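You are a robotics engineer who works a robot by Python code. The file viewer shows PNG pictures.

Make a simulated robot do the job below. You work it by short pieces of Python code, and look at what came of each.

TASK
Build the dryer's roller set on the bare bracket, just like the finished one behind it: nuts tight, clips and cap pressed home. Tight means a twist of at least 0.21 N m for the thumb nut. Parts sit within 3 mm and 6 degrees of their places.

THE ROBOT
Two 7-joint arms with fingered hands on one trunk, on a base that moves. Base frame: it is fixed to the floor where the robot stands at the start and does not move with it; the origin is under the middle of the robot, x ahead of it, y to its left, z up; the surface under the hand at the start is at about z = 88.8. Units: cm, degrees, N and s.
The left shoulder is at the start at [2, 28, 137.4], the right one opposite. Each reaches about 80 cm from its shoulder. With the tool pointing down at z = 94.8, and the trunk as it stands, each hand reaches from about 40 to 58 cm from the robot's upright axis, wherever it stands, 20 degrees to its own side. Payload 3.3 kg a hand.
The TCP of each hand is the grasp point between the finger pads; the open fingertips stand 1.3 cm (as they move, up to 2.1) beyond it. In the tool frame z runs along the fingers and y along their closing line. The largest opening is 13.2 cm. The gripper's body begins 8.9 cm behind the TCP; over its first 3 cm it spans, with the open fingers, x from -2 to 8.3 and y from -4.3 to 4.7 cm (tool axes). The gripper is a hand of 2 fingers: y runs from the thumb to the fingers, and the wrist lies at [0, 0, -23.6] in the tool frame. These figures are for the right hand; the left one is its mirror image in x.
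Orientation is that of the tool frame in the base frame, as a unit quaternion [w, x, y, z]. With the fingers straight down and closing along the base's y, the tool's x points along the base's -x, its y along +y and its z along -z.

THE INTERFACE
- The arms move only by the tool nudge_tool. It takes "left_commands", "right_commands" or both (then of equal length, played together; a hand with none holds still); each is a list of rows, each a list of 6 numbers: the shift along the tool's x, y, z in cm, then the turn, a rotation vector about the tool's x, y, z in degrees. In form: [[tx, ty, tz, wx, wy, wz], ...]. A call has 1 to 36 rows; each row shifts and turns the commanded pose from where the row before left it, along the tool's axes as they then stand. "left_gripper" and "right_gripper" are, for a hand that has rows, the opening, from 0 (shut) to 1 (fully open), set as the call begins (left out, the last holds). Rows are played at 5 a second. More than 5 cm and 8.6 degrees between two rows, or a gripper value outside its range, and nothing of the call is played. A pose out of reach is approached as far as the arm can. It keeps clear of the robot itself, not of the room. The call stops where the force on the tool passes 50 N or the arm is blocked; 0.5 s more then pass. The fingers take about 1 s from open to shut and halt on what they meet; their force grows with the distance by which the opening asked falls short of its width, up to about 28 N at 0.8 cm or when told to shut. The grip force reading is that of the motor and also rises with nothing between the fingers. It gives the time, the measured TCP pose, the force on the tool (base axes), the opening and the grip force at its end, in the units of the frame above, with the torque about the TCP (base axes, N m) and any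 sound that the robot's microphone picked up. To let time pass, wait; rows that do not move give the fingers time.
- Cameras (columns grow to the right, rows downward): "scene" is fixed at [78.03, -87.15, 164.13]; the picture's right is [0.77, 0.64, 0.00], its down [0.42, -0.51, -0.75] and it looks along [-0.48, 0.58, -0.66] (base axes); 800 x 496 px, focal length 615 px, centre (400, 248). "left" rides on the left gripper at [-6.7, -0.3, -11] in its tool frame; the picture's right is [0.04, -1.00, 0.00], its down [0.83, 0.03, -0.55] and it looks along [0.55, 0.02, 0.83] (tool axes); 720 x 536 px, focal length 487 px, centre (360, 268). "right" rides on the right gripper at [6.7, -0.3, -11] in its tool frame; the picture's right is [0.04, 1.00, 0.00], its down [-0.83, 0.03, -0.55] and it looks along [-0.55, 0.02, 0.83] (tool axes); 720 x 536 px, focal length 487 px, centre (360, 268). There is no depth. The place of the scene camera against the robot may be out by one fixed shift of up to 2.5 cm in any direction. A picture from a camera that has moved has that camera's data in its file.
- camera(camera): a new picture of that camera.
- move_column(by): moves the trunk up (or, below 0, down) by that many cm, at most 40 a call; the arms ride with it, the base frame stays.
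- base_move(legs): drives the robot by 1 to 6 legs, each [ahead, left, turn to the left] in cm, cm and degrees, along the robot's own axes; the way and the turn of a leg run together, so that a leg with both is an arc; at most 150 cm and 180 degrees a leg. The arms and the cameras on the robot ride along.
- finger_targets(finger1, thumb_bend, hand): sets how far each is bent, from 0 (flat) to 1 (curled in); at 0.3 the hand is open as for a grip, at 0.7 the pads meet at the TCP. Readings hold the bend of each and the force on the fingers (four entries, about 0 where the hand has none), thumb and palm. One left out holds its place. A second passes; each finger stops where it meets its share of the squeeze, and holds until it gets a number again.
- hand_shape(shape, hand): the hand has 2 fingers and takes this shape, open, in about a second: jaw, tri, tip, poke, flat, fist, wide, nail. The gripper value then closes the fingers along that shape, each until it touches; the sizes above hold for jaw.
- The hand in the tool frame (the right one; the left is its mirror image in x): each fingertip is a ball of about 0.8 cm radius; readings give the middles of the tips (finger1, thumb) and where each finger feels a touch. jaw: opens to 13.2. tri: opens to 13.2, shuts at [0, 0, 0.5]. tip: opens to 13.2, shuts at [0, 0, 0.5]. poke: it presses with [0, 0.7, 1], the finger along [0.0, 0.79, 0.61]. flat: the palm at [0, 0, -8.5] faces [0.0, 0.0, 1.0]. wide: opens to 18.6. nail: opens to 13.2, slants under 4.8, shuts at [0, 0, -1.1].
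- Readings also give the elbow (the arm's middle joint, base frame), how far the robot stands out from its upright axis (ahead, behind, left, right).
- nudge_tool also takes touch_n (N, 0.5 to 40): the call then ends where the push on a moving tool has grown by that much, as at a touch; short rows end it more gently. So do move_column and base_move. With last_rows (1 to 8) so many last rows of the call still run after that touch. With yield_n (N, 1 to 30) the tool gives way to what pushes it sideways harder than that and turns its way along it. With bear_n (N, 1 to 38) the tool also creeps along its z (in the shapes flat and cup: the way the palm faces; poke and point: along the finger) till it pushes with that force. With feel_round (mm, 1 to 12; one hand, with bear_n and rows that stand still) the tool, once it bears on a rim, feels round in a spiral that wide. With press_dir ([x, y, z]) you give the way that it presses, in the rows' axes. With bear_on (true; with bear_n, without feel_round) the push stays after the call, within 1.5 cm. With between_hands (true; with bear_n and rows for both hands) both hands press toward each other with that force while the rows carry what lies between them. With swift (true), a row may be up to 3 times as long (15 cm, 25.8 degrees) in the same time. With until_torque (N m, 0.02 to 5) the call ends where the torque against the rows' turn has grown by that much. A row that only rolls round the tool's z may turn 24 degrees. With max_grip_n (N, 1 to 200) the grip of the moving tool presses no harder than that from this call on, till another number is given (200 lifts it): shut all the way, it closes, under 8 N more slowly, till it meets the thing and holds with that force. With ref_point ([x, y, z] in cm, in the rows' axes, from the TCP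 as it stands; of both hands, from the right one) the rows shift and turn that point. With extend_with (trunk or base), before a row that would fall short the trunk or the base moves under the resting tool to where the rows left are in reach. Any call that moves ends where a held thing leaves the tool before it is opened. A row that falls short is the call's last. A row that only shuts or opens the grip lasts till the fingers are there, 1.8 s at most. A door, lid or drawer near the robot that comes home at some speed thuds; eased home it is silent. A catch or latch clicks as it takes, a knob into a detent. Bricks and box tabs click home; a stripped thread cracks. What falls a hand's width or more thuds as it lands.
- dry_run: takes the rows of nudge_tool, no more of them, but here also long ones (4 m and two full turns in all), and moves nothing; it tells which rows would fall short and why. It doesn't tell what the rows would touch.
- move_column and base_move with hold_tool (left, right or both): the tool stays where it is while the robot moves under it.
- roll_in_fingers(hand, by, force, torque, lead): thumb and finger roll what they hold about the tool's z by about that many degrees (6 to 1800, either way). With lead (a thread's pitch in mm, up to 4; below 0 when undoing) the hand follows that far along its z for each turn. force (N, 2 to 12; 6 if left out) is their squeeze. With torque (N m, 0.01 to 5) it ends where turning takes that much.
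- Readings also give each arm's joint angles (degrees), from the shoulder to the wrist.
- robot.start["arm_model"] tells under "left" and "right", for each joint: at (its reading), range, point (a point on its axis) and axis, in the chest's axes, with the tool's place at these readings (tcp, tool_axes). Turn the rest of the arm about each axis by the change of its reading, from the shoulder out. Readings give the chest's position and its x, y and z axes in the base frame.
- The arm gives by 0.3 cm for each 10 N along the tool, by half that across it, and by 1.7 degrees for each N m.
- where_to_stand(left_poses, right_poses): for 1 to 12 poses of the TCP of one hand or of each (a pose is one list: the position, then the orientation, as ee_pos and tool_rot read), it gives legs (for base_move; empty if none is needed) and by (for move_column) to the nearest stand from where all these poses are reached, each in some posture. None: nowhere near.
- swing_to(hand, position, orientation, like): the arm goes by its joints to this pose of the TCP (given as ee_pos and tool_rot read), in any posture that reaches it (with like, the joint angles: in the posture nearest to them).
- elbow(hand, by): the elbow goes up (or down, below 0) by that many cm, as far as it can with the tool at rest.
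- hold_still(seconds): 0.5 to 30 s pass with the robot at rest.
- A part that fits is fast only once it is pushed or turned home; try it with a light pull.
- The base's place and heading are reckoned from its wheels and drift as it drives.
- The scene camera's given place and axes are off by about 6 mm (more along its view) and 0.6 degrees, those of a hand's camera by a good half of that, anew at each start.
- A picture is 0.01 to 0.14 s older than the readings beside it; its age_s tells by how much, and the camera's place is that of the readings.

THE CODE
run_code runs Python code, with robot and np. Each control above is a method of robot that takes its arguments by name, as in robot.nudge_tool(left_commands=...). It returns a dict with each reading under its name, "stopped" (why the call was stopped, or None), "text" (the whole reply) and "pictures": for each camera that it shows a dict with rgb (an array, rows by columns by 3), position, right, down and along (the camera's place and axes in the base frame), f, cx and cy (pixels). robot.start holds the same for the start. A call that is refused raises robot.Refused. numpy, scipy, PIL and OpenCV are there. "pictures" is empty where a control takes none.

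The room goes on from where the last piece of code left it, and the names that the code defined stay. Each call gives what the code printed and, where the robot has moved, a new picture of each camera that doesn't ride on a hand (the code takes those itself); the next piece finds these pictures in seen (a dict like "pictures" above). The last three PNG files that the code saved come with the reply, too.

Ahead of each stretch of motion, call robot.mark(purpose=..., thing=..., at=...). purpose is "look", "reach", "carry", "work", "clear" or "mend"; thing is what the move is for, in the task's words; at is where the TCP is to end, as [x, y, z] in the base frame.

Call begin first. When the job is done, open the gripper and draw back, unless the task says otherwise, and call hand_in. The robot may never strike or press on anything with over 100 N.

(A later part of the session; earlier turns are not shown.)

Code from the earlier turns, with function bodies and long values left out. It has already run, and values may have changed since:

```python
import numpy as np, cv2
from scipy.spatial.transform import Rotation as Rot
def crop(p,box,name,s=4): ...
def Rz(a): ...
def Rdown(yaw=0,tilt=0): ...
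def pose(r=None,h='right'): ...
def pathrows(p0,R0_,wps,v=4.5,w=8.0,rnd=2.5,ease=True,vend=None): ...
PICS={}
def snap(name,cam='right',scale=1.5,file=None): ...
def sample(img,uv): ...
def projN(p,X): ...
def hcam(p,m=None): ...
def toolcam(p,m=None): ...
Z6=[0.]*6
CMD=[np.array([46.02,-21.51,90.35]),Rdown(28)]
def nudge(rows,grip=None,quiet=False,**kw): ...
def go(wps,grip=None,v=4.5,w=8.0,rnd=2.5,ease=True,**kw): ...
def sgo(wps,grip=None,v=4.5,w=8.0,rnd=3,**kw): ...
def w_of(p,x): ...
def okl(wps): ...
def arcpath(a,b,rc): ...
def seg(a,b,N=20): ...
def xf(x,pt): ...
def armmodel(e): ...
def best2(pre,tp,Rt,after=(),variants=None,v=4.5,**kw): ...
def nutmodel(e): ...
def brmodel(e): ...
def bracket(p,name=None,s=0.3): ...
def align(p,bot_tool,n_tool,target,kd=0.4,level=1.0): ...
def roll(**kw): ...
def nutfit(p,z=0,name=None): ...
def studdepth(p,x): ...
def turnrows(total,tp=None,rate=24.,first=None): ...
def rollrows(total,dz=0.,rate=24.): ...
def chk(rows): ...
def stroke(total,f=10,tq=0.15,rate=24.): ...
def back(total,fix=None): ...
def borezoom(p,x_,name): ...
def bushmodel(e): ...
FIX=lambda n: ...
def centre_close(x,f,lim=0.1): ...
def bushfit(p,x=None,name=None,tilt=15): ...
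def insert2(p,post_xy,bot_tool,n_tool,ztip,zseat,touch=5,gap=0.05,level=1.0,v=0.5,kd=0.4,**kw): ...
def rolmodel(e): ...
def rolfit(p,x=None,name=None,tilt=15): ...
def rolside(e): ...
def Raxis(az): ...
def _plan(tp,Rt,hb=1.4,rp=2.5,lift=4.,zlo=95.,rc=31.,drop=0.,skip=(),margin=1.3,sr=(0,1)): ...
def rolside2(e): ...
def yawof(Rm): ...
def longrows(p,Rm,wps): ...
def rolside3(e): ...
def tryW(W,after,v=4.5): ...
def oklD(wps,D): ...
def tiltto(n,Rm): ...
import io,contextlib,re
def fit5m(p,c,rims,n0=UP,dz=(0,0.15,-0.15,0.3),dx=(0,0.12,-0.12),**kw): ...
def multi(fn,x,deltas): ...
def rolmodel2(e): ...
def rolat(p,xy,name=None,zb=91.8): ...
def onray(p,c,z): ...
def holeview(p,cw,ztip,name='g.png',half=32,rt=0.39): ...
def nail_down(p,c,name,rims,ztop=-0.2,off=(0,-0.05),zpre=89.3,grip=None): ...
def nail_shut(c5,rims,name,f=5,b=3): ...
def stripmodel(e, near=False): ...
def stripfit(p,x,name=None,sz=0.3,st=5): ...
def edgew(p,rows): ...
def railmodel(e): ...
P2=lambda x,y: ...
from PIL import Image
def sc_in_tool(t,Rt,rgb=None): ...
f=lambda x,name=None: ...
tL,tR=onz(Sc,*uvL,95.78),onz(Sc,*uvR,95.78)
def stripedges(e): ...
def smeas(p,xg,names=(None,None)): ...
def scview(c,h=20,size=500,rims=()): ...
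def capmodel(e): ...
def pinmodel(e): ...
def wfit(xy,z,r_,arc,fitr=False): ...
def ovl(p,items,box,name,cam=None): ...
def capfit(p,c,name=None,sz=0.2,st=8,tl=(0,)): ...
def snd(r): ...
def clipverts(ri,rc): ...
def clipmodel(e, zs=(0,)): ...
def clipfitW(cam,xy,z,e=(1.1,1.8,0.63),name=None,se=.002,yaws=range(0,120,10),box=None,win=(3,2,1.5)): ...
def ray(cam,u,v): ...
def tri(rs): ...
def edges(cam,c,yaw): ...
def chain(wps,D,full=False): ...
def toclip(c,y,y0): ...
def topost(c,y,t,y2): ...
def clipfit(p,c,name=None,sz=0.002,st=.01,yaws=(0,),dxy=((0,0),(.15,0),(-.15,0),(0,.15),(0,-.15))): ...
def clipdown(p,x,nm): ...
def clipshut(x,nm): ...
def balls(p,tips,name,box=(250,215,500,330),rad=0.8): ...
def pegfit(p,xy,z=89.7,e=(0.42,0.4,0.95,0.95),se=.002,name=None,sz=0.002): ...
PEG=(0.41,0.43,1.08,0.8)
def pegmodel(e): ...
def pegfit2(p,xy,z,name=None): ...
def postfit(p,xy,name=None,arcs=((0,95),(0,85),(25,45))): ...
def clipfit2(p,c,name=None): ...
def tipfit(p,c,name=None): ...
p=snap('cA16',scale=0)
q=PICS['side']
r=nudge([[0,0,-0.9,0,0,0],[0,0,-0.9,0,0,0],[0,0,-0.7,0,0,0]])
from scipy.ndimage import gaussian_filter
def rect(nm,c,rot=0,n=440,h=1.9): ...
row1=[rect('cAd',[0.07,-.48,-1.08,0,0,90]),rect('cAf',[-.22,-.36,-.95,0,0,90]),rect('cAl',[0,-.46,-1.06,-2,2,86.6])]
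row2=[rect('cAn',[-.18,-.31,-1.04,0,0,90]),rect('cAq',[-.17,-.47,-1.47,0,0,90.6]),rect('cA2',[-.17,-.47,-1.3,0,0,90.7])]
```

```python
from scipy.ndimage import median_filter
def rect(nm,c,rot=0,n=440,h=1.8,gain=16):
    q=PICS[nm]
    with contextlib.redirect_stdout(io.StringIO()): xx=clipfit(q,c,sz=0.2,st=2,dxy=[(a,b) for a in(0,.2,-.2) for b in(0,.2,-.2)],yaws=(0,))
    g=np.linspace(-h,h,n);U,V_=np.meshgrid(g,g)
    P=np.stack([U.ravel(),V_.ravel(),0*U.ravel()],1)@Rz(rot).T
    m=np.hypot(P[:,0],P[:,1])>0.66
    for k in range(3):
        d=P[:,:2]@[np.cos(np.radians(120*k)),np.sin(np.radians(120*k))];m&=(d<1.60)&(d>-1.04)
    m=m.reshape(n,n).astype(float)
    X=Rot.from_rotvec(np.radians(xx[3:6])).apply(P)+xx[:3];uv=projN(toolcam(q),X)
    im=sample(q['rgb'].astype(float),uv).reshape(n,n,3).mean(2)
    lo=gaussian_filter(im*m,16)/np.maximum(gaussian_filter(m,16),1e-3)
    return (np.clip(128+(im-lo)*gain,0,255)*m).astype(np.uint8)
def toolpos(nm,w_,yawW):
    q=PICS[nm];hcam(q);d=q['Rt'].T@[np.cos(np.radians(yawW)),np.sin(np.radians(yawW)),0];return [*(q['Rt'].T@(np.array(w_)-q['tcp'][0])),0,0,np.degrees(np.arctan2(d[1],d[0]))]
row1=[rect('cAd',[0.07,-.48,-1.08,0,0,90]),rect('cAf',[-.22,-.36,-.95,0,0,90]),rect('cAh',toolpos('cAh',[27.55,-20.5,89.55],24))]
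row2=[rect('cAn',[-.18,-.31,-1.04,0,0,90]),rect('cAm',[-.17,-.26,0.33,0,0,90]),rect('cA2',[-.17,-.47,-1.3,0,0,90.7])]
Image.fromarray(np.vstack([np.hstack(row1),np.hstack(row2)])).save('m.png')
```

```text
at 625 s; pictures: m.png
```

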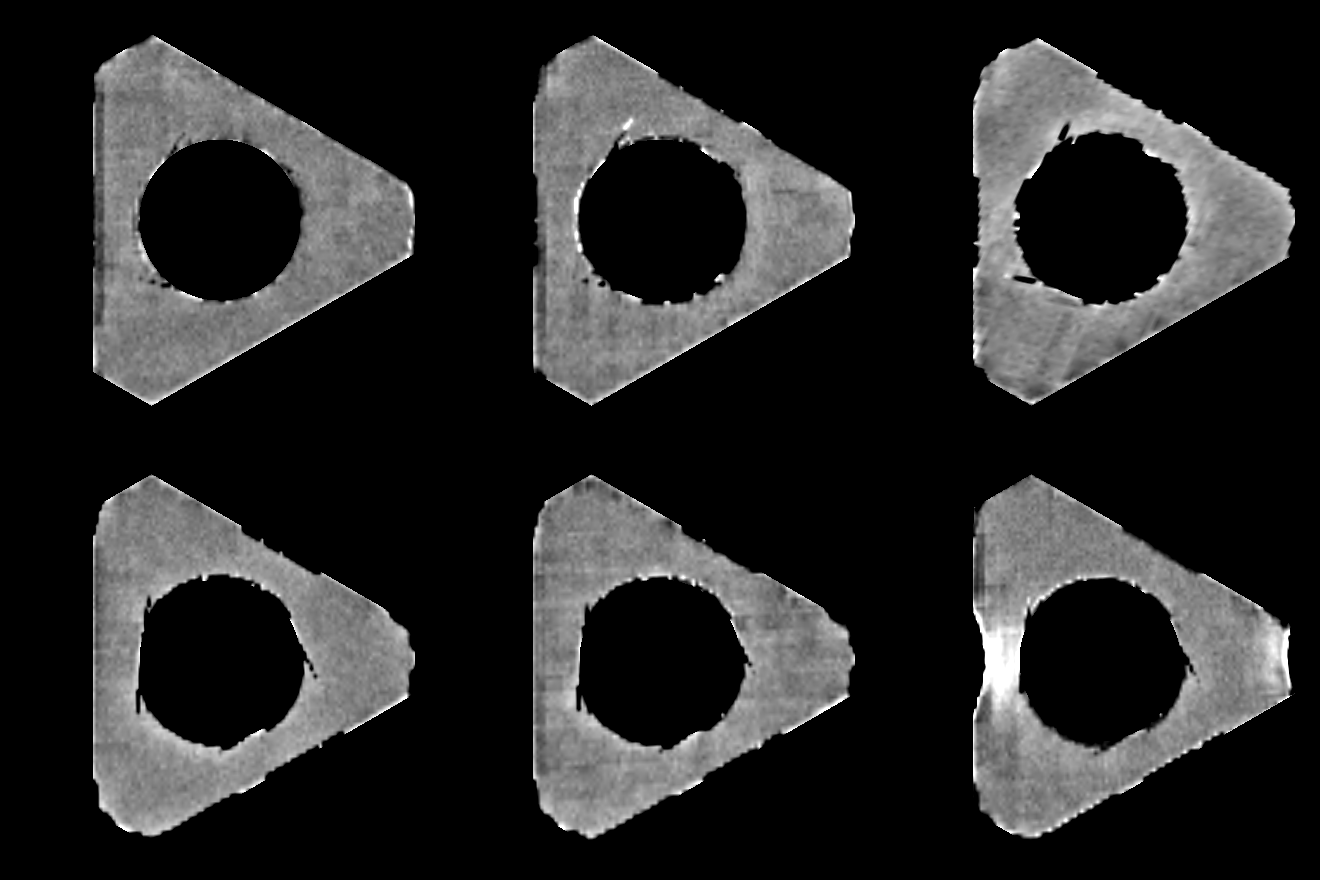

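```python
cB=np.array([27.6,-20.45]);R54=Rdown(54);tg=np.r_[cB,0]+0.28*R54[:,1]-R54@np.array([-0.12,-0.1,0]);pg3=np.array([33.5,-20.7])
W=[((29.4,-69.5,98.7),None),((28.2,-46,98.7),Rdown(40)),((28.5,-33,94),Rdown(50)),(np.r_[tg[:2]+[0,-1],91.8],R54),(np.r_[tg[:2],90.0],R54)]
print(okl(W+[(np.r_[tg[:2],88.3],None),(np.r_[pg3,91],None),(np.r_[pg3,88.8],None),(np.r_[pg3,91.5],None),((33.3,-32,94),None),((33,-42,98.3),Rdown(48.5)),(np.r_[tL[:2],98],None),(np.r_[tL[:2],94],None),(np.r_[tL[:2]+[1,0.4],93.5],Rdown(18.5))]))
robot.mark(purpose='reach',thing='clip',at=[float(tg[0]),float(tg[1]),88.5])
r=sgo(W,v=4.0,w=7,rnd=3,grip=3.7/13.2)
p=snap('cBh');hcam(p);x=clipfit(p,[*(p['Rt'].T@(np.r_[cB,89.55]-p['tcp'][0])),0,0,90],'f.png',sz=0.2,dxy=[(a,b) for a in(0,.25,-.25,.5,-.5) for b in(0,.25,-.25)]);print('grip point',xf(x,[0.28,0,0]))
```

```text
ok
t 629.4 stop None p [ 27.44 -20.5   90.23] yaw 53.6 zax [0.001, -0.002] F [-0.1, -0.3, -0.5] M [0.01, -0.01, -0.01] w 3.72 g 0.1 q [-3, 54, -52, 126, -67, -60, 14]
   dev [ 0.22 -0.18  0.23]
  model [-0.12 -0.03  0.58 -0.   -0.   89.93  1.08  1.64  0.62] inliers 0.99
  model [-0.12 -0.03  0.57 -0.   -0.   89.91  1.08  1.64  0.62] inliers 0.99
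  clip top [ 27.54 -20.42  89.65] corner yaw 23.7
grip point [-0.12  0.25  0.58]
at 629 s; pictures: scene, cBh.png, f.png
```

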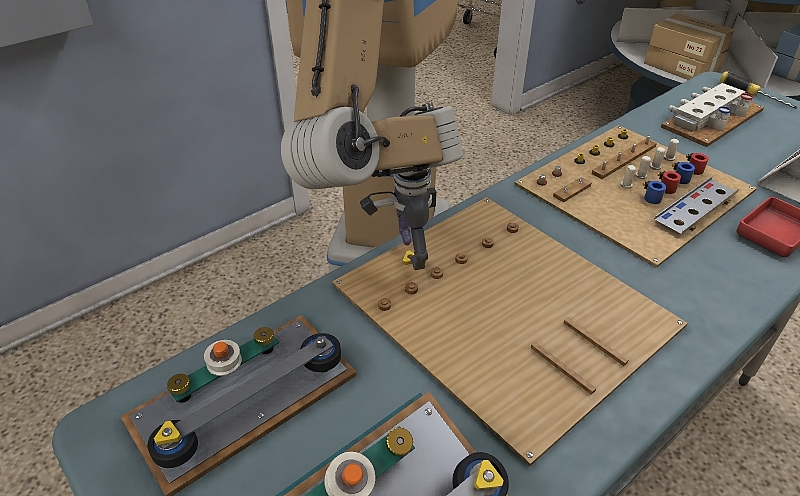

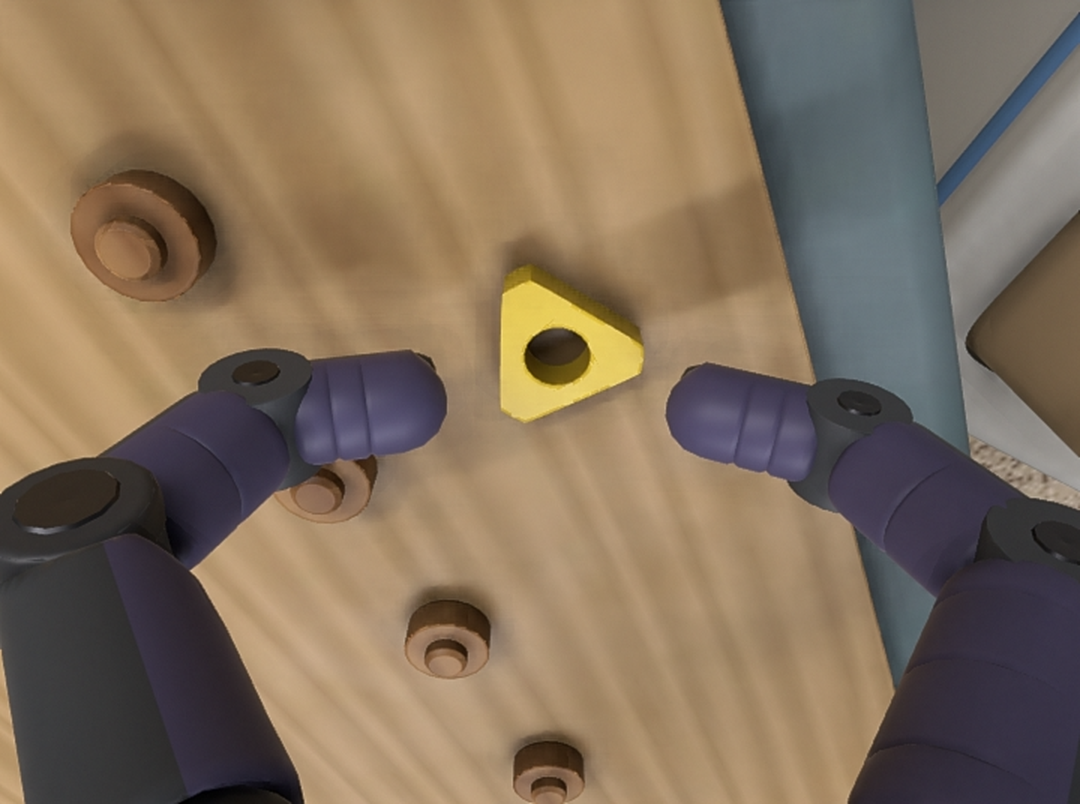

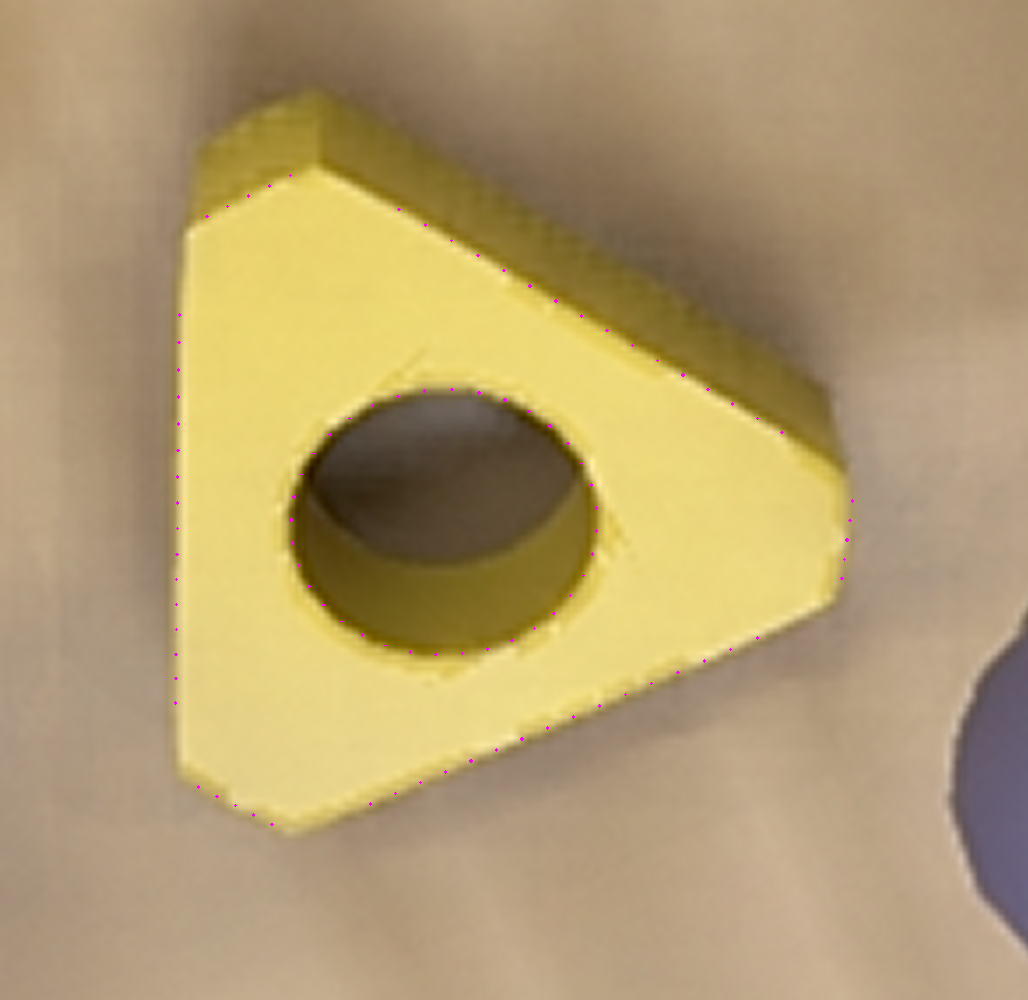

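```python
dv=p['Rt'].T@(p['tcp'][0]-CMD[0])
r=nudge([[float(0.03+0.4*dv[0]),float(0.33+0.4*dv[1]),0.6,0,0,0],[0,0,0.5,0,0,0],[0,0,0.3,0,0,0],[0,0,0.15,0,0,0]],touch_n=3)
p=snap('cBd');x=clipfit(p,[-0.14,-0.36,-1.05,0,0,90],'f.png',sz=0.15);print('grip point',xf(x,[0.28,0,0]),r['right_fingertips'],r['right_finger forces'])
xp4=pegfit(p,[34.6,-15.1],z=89.55,e=PEG,sz=0.2);xp2=pegfit(p,[32.4,-26.4],z=89.55,e=PEG,sz=0.2)
```

```text
t 630.5 stop None p [ 27.34 -20.26  88.58] yaw 53.6 zax [0.001, -0.002] F [-0.2, 0.3, 1.4] M [0.0, 0.01, 0.03] w 3.76 g 0.1 q [-5, 53, -53, 122, -57, -61, 4]
   dev [ 0.28 -0.01  0.07]
  model [-0.15 -0.36 -1.07 -0.   -0.   90.13  1.08  1.64  0.62] inliers 0.99
  model [-0.15 -0.36 -1.07  0.   -0.   90.12  1.08  1.64  0.62] inliers 0.99
  clip top [ 27.72 -20.35  89.65] corner yaw 23.5
grip point [-0.15 -0.08 -1.07] [[0.04, 2.61, -1.08], [-0.05, -2.8, -1.1]] [0.7, 0.0, 0.0, 0.0, 1.2, 0.1]
  model [-8.72 -2.7  -0.86 -0.    0.   -0.    0.41  0.43  1.08  0.8 ] inliers 0.54
  peg [ 34.69 -14.84  89.43]
  model [ 1.76 -7.8  -1.05  0.   -0.    0.    0.41  0.43  1.08  0.8 ] inliers 0.69
  peg [ 32.58 -26.3   89.63]
at 630 s; pictures: scene, cBd.png, f.png
```

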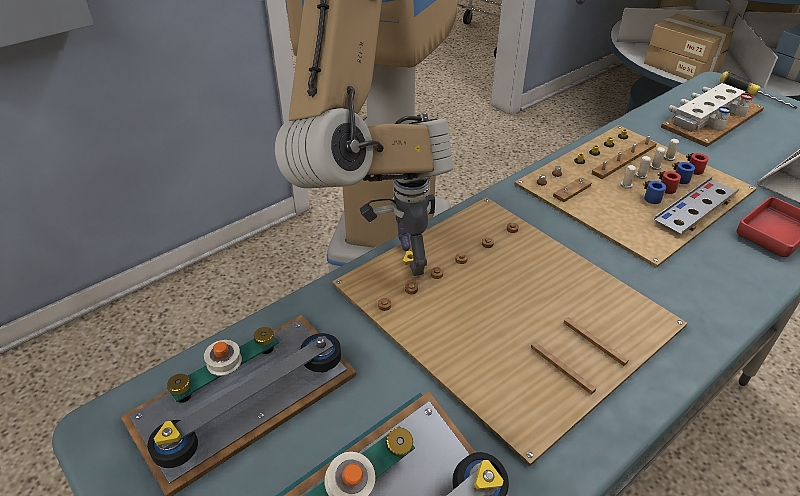

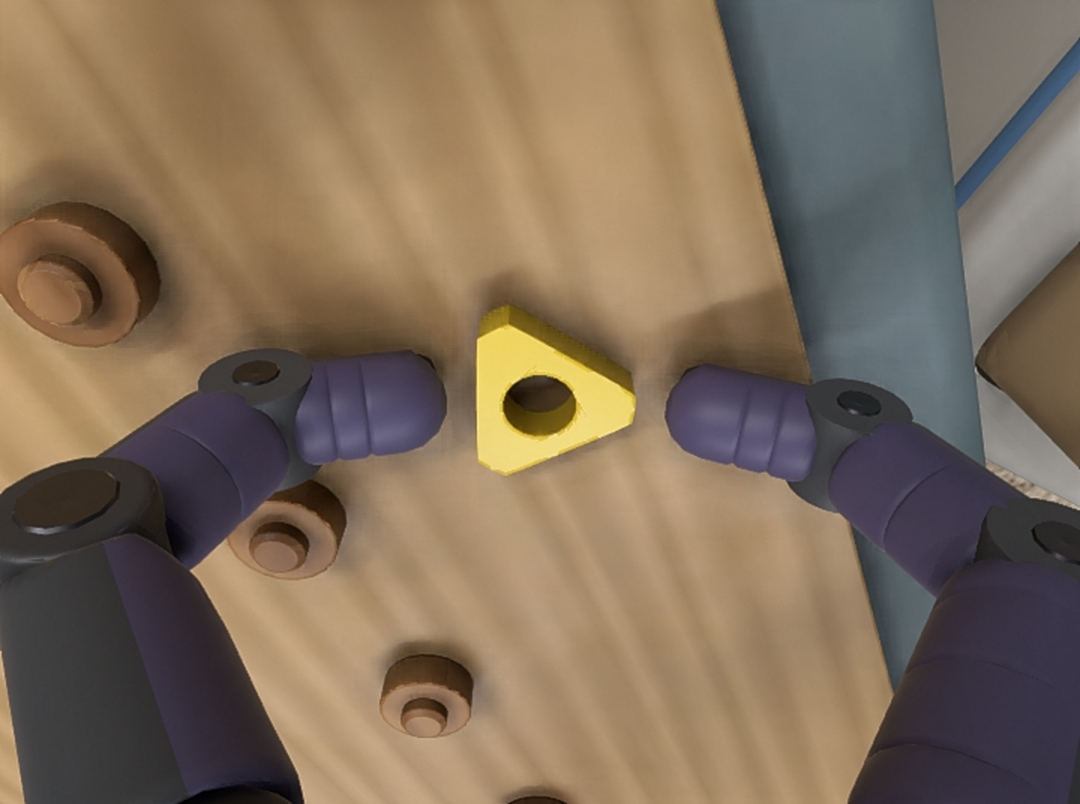

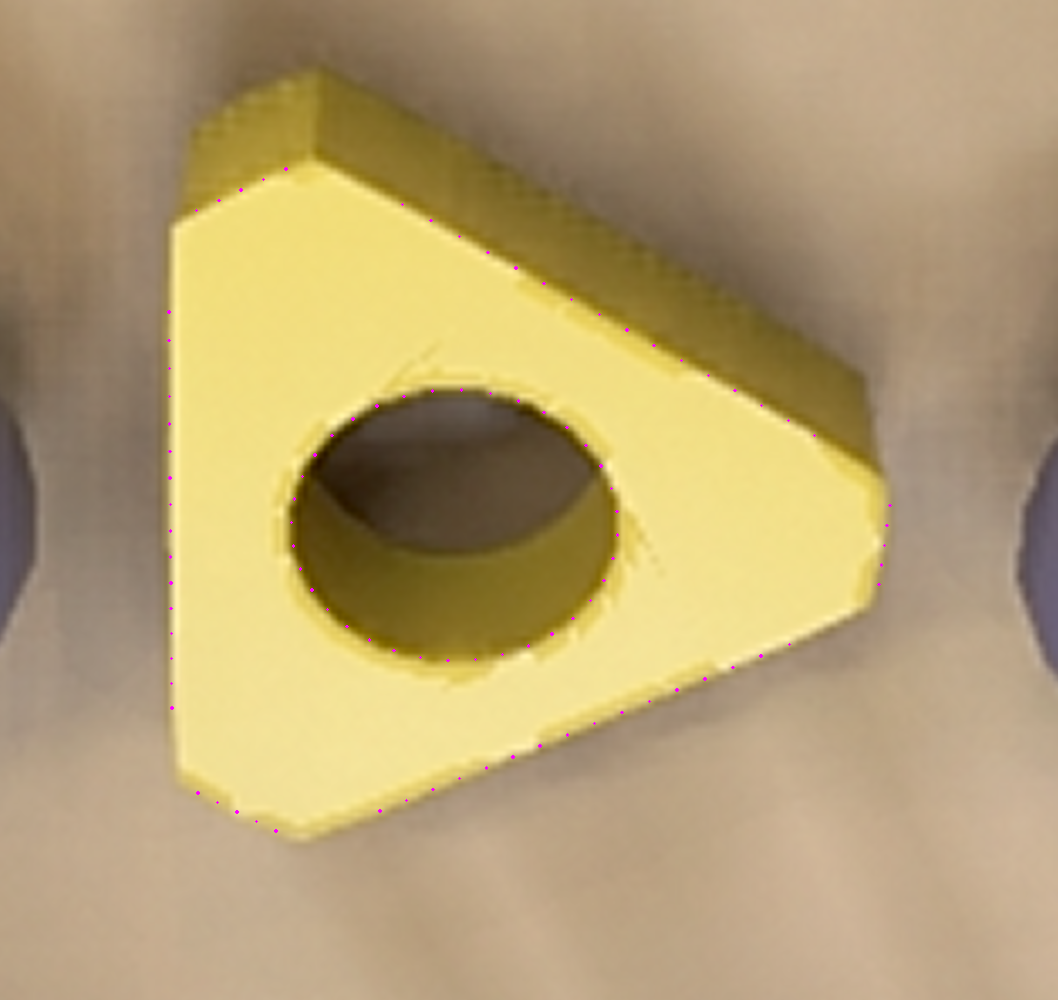

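```python
xp3=pegfit(p,[33.63,-20.57],z=89.6,e=PEG,sz=0.1);pegW=w_of(p,xp3[:3])
robot.mark(purpose='carry',thing='clip',at=[float(pegW[0]),float(pegW[1]),88.9])
r=nudge([Z6,Z6],grip=0,max_grip_n=2);print(r['right_fingertips'],r['right_finger forces'])
p=snap('cBo',scale=0);x=clipfit(p,x,sz=0.15,st=4,dxy=((0,-.08),))
if max(r['right_finger forces'])>0.8 and abs(x[0]+0.12)<0.2 and abs(x[5]-90)<6:
    d=np.r_[pegW[:2],pegW[2]+0.43+0.4]-w_of(p,xf(x,[0,0,0.82]));a=CMD[0]+d;print(d)
    r=go([(CMD[0]+[0.1,0,1.9],None),(a+[-1.6,0,0.4],None),(a,None)],v=2.2,rnd=0.7);print(r['right_fingertips'],r['right_finger forces'])
    p=snap('cBp');x=clipfit(p,x,sz=0.3,st=6,dxy=((0,0),))
    xp2=pegfit2(p,pegW,pegW[2],'b.png');print(xp2[:3],xf(x,[0,0,0.82]),w_of(p,xp2[:3]))
else: snap('cBp')
```

```text
model [-3.63 -5.3  -1.03  0.   -0.   -0.    0.41  0.43  1.08  0.8 ] inliers 0.73
  peg [ 33.76 -20.48  89.61]
t 631.4 stop None p [ 27.33 -20.26  88.6 ] yaw 53.6 zax [0.001, -0.002] F [-0.8, -1.0, 0.9] M [0.01, 0.0, 0.02] w 2.55 g 1.8 q [-5, 53, -53, 122, -57, -61, 4]
   dev [ 0.2  -0.01  0.07]
[[-0.05, 2.01, -1.08], [0.01, -2.22, -1.15]] [0.7, 0.0, 0.0, 0.1, 0.6, 0.1]
  model [-0.15 -0.41 -1.05  0.01 -0.48 90.    1.08  1.64  0.62] inliers 0.90
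  clip top [ 27.75 -20.38  89.65] corner yaw 23.6
at 631 s; pictures: scene, cBp.png
```

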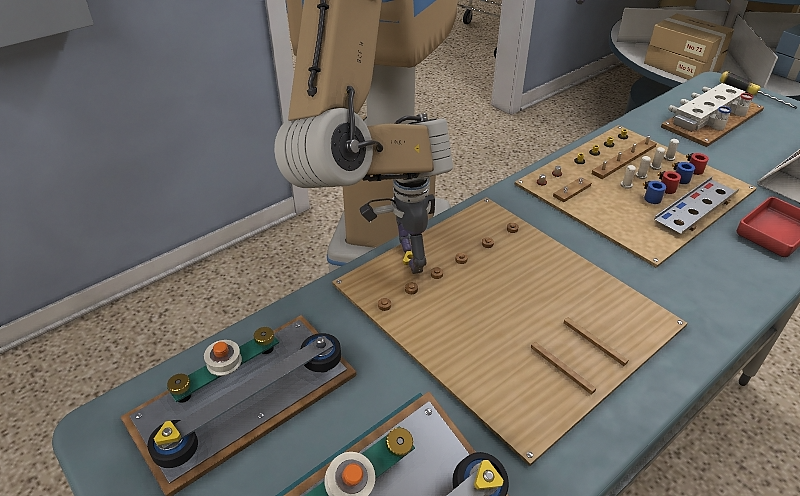

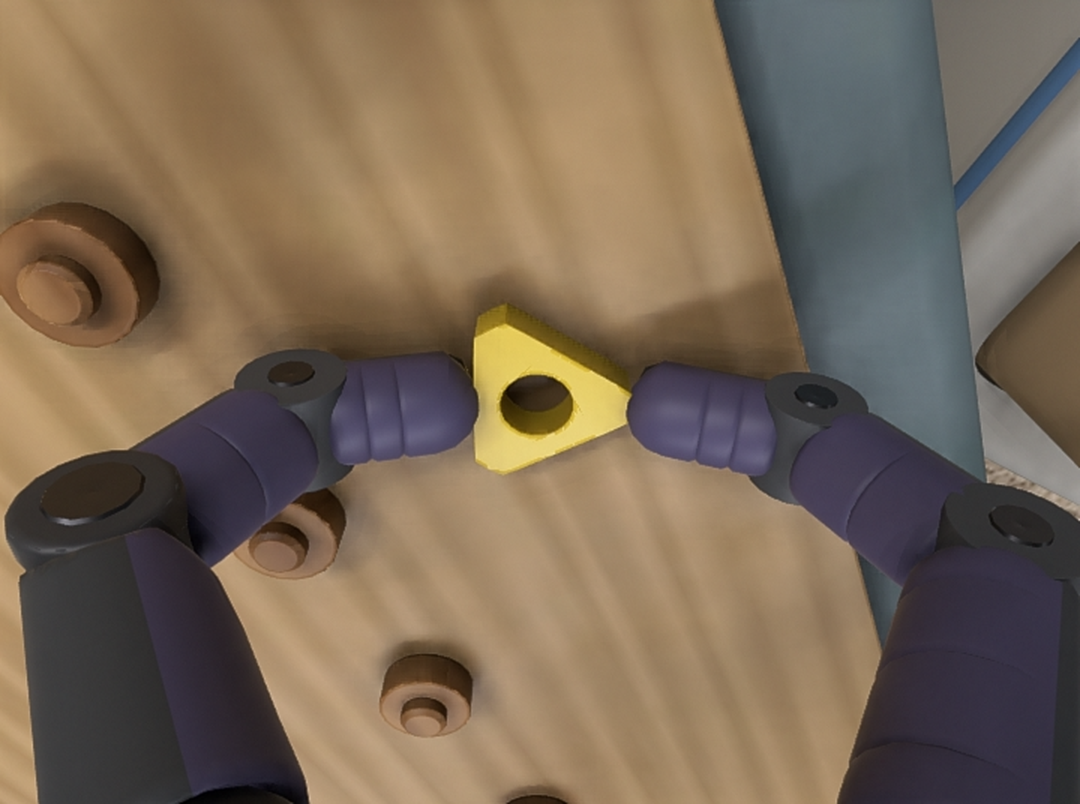

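```python
d=np.r_[pegW[:2],pegW[2]+0.43+0.4]-w_of(p,xf(x,[0,0,0.82]));a=CMD[0]+d;print(d)
r=nudge([Z6,[0,0,-0.15,0,0,0]]+pathrows(CMD[0]+[0,0,0.15],CMD[1],[(CMD[0]+[0.1,0,1.9],None),(a+[-1.6,0,0.4],None),(a,None)],v=2.2,rnd=0.7));print(r['right_fingertips'],r['right_finger forces'])
p=snap('cBp');x=clipfit(p,x,sz=0.3,st=6,dxy=((0,0),))
xp2=pegfit2(p,pegW,pegW[2],'b.png');print(xp2[:3],xf(x,[0,0,0.82]),w_of(p,xp2[:3]))
```

```text
[ 6.01 -0.1   1.6 ]
t 633.2 stop None p [ 33.05 -20.47  89.95] yaw 53.6 zax [0.0, 0.0] F [0.0, -0.5, -0.7] M [-0.02, 0.0, 0.0] w 2.54 g 2.4 q [3, 55, -48, 120, -70, -51, 11]
   dev [-0.14 -0.11 -0.2 ]
[[0.01, 1.96, -1.15], [0.03, -2.14, -1.21]] [1.3, 0.1, 0.0, 0.0, 1.4, 0.1]
  model [-0.14 -0.42 -1.09 -0.45  0.67 89.97  1.08  1.64  0.62] inliers 0.89
  clip top [ 33.47 -20.61  91.04] corner yaw 23.6
  model [-0.23 -0.48  0.34 -0.    0.   -0.  ] inliers 0.62
  model [-0.23 -0.48  0.34 -0.    0.   -0.  ] inliers 0.58
[-0.23 -0.48  0.34] [-0.14 -0.41 -0.27] [ 33.57 -20.57  89.61]
at 633 s; pictures: scene, cBp.png, b.png
```

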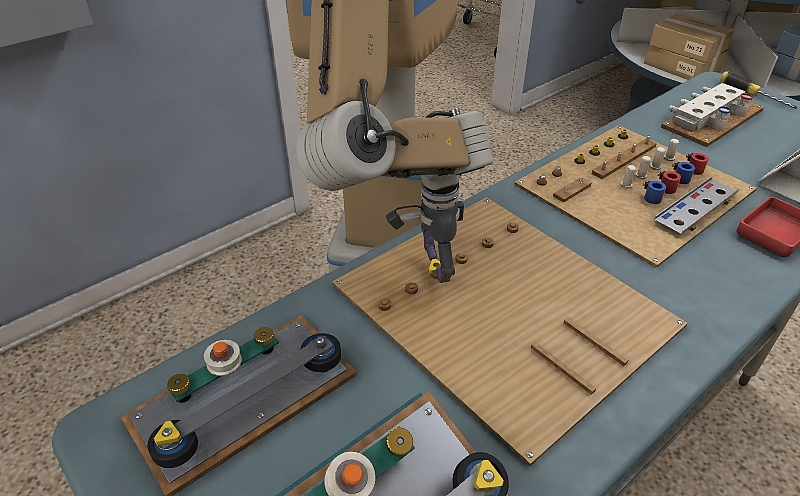

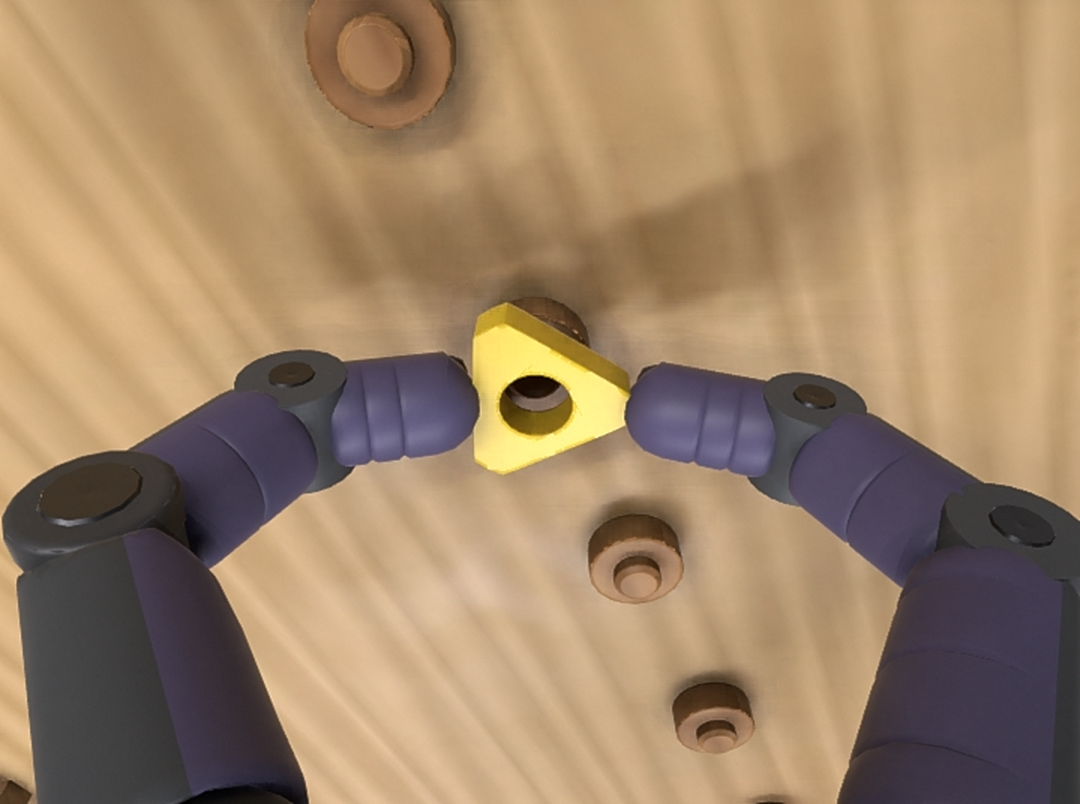

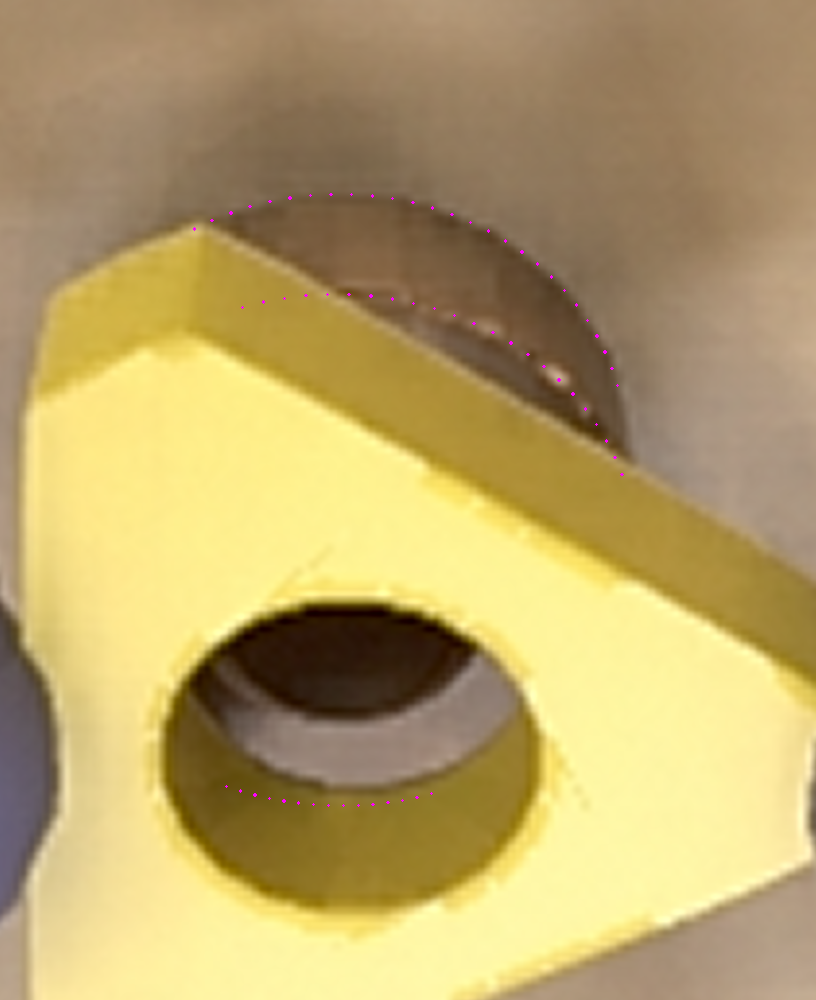

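```python
r=nudge([[-0.04,-0.06,0.25,0,0,0],[0,0,0.3,0,0,0],[0,0,0.25,0,0,0],[0,0,0.15,0,0,0],[0,0,0.15,0,0,0]],touch_n=8);print(r['right_fingertips'],r['right_finger forces'])
p=snap('cBq',scale=0);x=clipfit(p,[x[0],x[1],-1.4,0,0,90],'f.png',sz=0.3,st=6,yaws=(0,))
```

```text
t 634.8 stop None p [ 33.07 -20.24  88.85] yaw 53.6 zax [0.001, -0.002] F [0.6, -0.2, 2.2] M [0.03, 0.0, 0.01] w 2.55 g 2.0 q [2, 54, -48, 117, -66, -52, 7]
   dev [-0.16  0.15 -0.15]
[[-0.03, 1.92, -1.16], [0.03, -2.14, -1.21]] [1.8, 0.0, 0.0, 0.1, 2.3, 0.1]
  model [-0.14 -0.42 -1.44 -0.04 -0.31 89.9   1.08  1.64  0.62] inliers 0.92
  model [-0.14 -0.42 -1.44 -0.04 -0.35 89.84  1.08  1.64  0.62] inliers 0.92
  clip top [ 33.49 -20.38  90.29] corner yaw 23.7
at 635 s; pictures: scene, f.png
```

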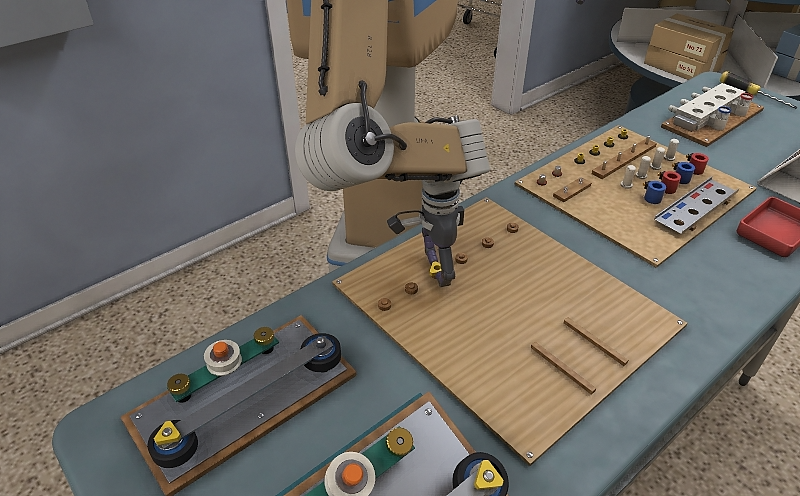

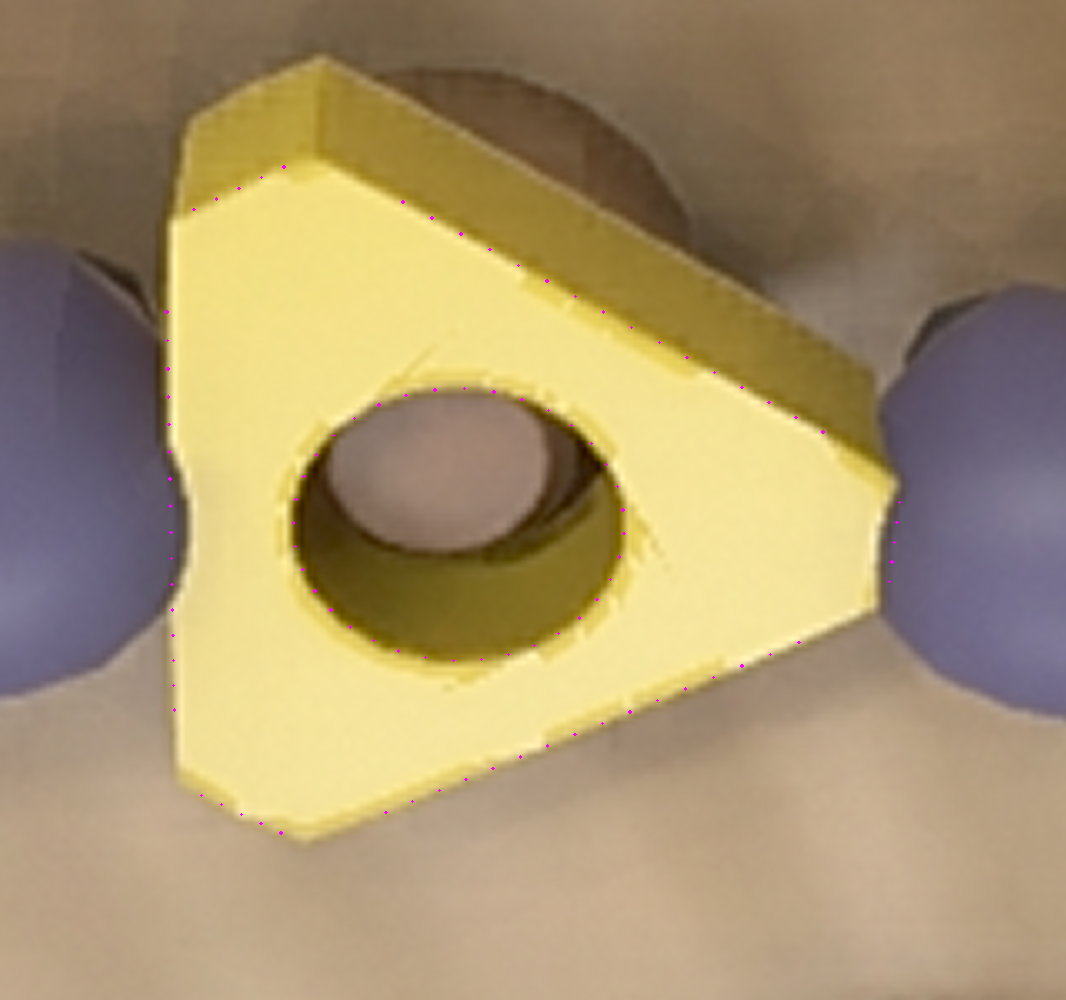

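```python
robot.mark(purpose='carry',thing='clip',at=[float(tL[0]),float(tL[1]),94.4])
Rn=Rdown(137.0-(180-x[5]));bt=np.array([x[0],x[1],-0.52]);tg=np.r_[tL[:2]+[-0.05,0.08],96.75]-Rn@bt;print(tg)
a=CMD[0].copy()
rows=[[0,0,-0.35,0,0,0],[0,0,-0.7,0,0,0]]+pathrows(a+[0,0,1.05],CMD[1],[(a+[0,-0.5,3.0],None),((32.9,-32,94),None),(tg+[0,5,2.0],Rn),(tg+[0,0.3,1.2],Rn),(tg,Rn)],v=3.2,w=7,rnd=2.5)
t=robot.dry_run(right_commands=rows)['text'].split('\n')[0];assert t.startswith('every'),t
r=nudge(rows);print(r['right_fingertips'],r['right_finger forces'])
p=snap('cB2');x=clipfit(p,[x[0],x[1],-1.33,0,0,90],'f.png',sz=0.3,st=6,dxy=((0,0),))
xr=postfit(p,tL,'b.png');rb=w_of(p,xr[:3]);tc=toolcam(p)
F=wfit(rb[:2],rb[2]+2.8,0.69,(-30,50),False)
print('clip bottom',w_of(p,xf(x,[0,0,.82])))
ovl(p,[(rb,rb[2]+2.8,0.6,'lime'),(rb,rb[2]+3.76,0.6,'blue'),(rb,rb[2]+3.98,0.39,'magenta')],(305,185,425,305),'g.png')
```

```text
[ 32.35 -47.84  96.23]
t 638.6 stop None p [ 32.21 -47.84  96.24] yaw 47.2 zax [0.003, -0.003] F [0.0, 0.2, 0.4] M [0.03, -0.02, 0.0] w 2.54 g 2.3 q [-27, 104, -73, 112, 11, -9, -17]
   dev [-0.14 -0.    0.01]
[[0.05, 1.88, -1.08], [0.03, -2.14, -1.21]] [1.3, 0.1, 0.0, 0.0, 1.3, 0.1]
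  model [-0.1  -0.41 -1.33 -0.04 -0.36 89.42  1.08  1.64  0.62] inliers 0.88
  model [-0.11 -0.41 -1.32 -0.15 -0.48 89.43  1.08  1.64  0.62] inliers 0.88
  clip top [ 32.58 -48.04  97.57] corner yaw 17.8
  model [-0.07 -0.39  4.4  -0.2  -0.01 -0.  ] inliers 0.69
  model [-0.07 -0.39  4.38 -0.2  -0.01 -0.  ] inliers 0.69
  roller bottom [ 32.55 -48.06  91.84]
94.64433582653841 0.69 -> [ 32.73 -47.95  94.64] r 0.69 n 1.00
clip bottom [ 32.58 -48.04  96.75]
at 639 s; pictures: scene, f.png, b.png, g.png
```

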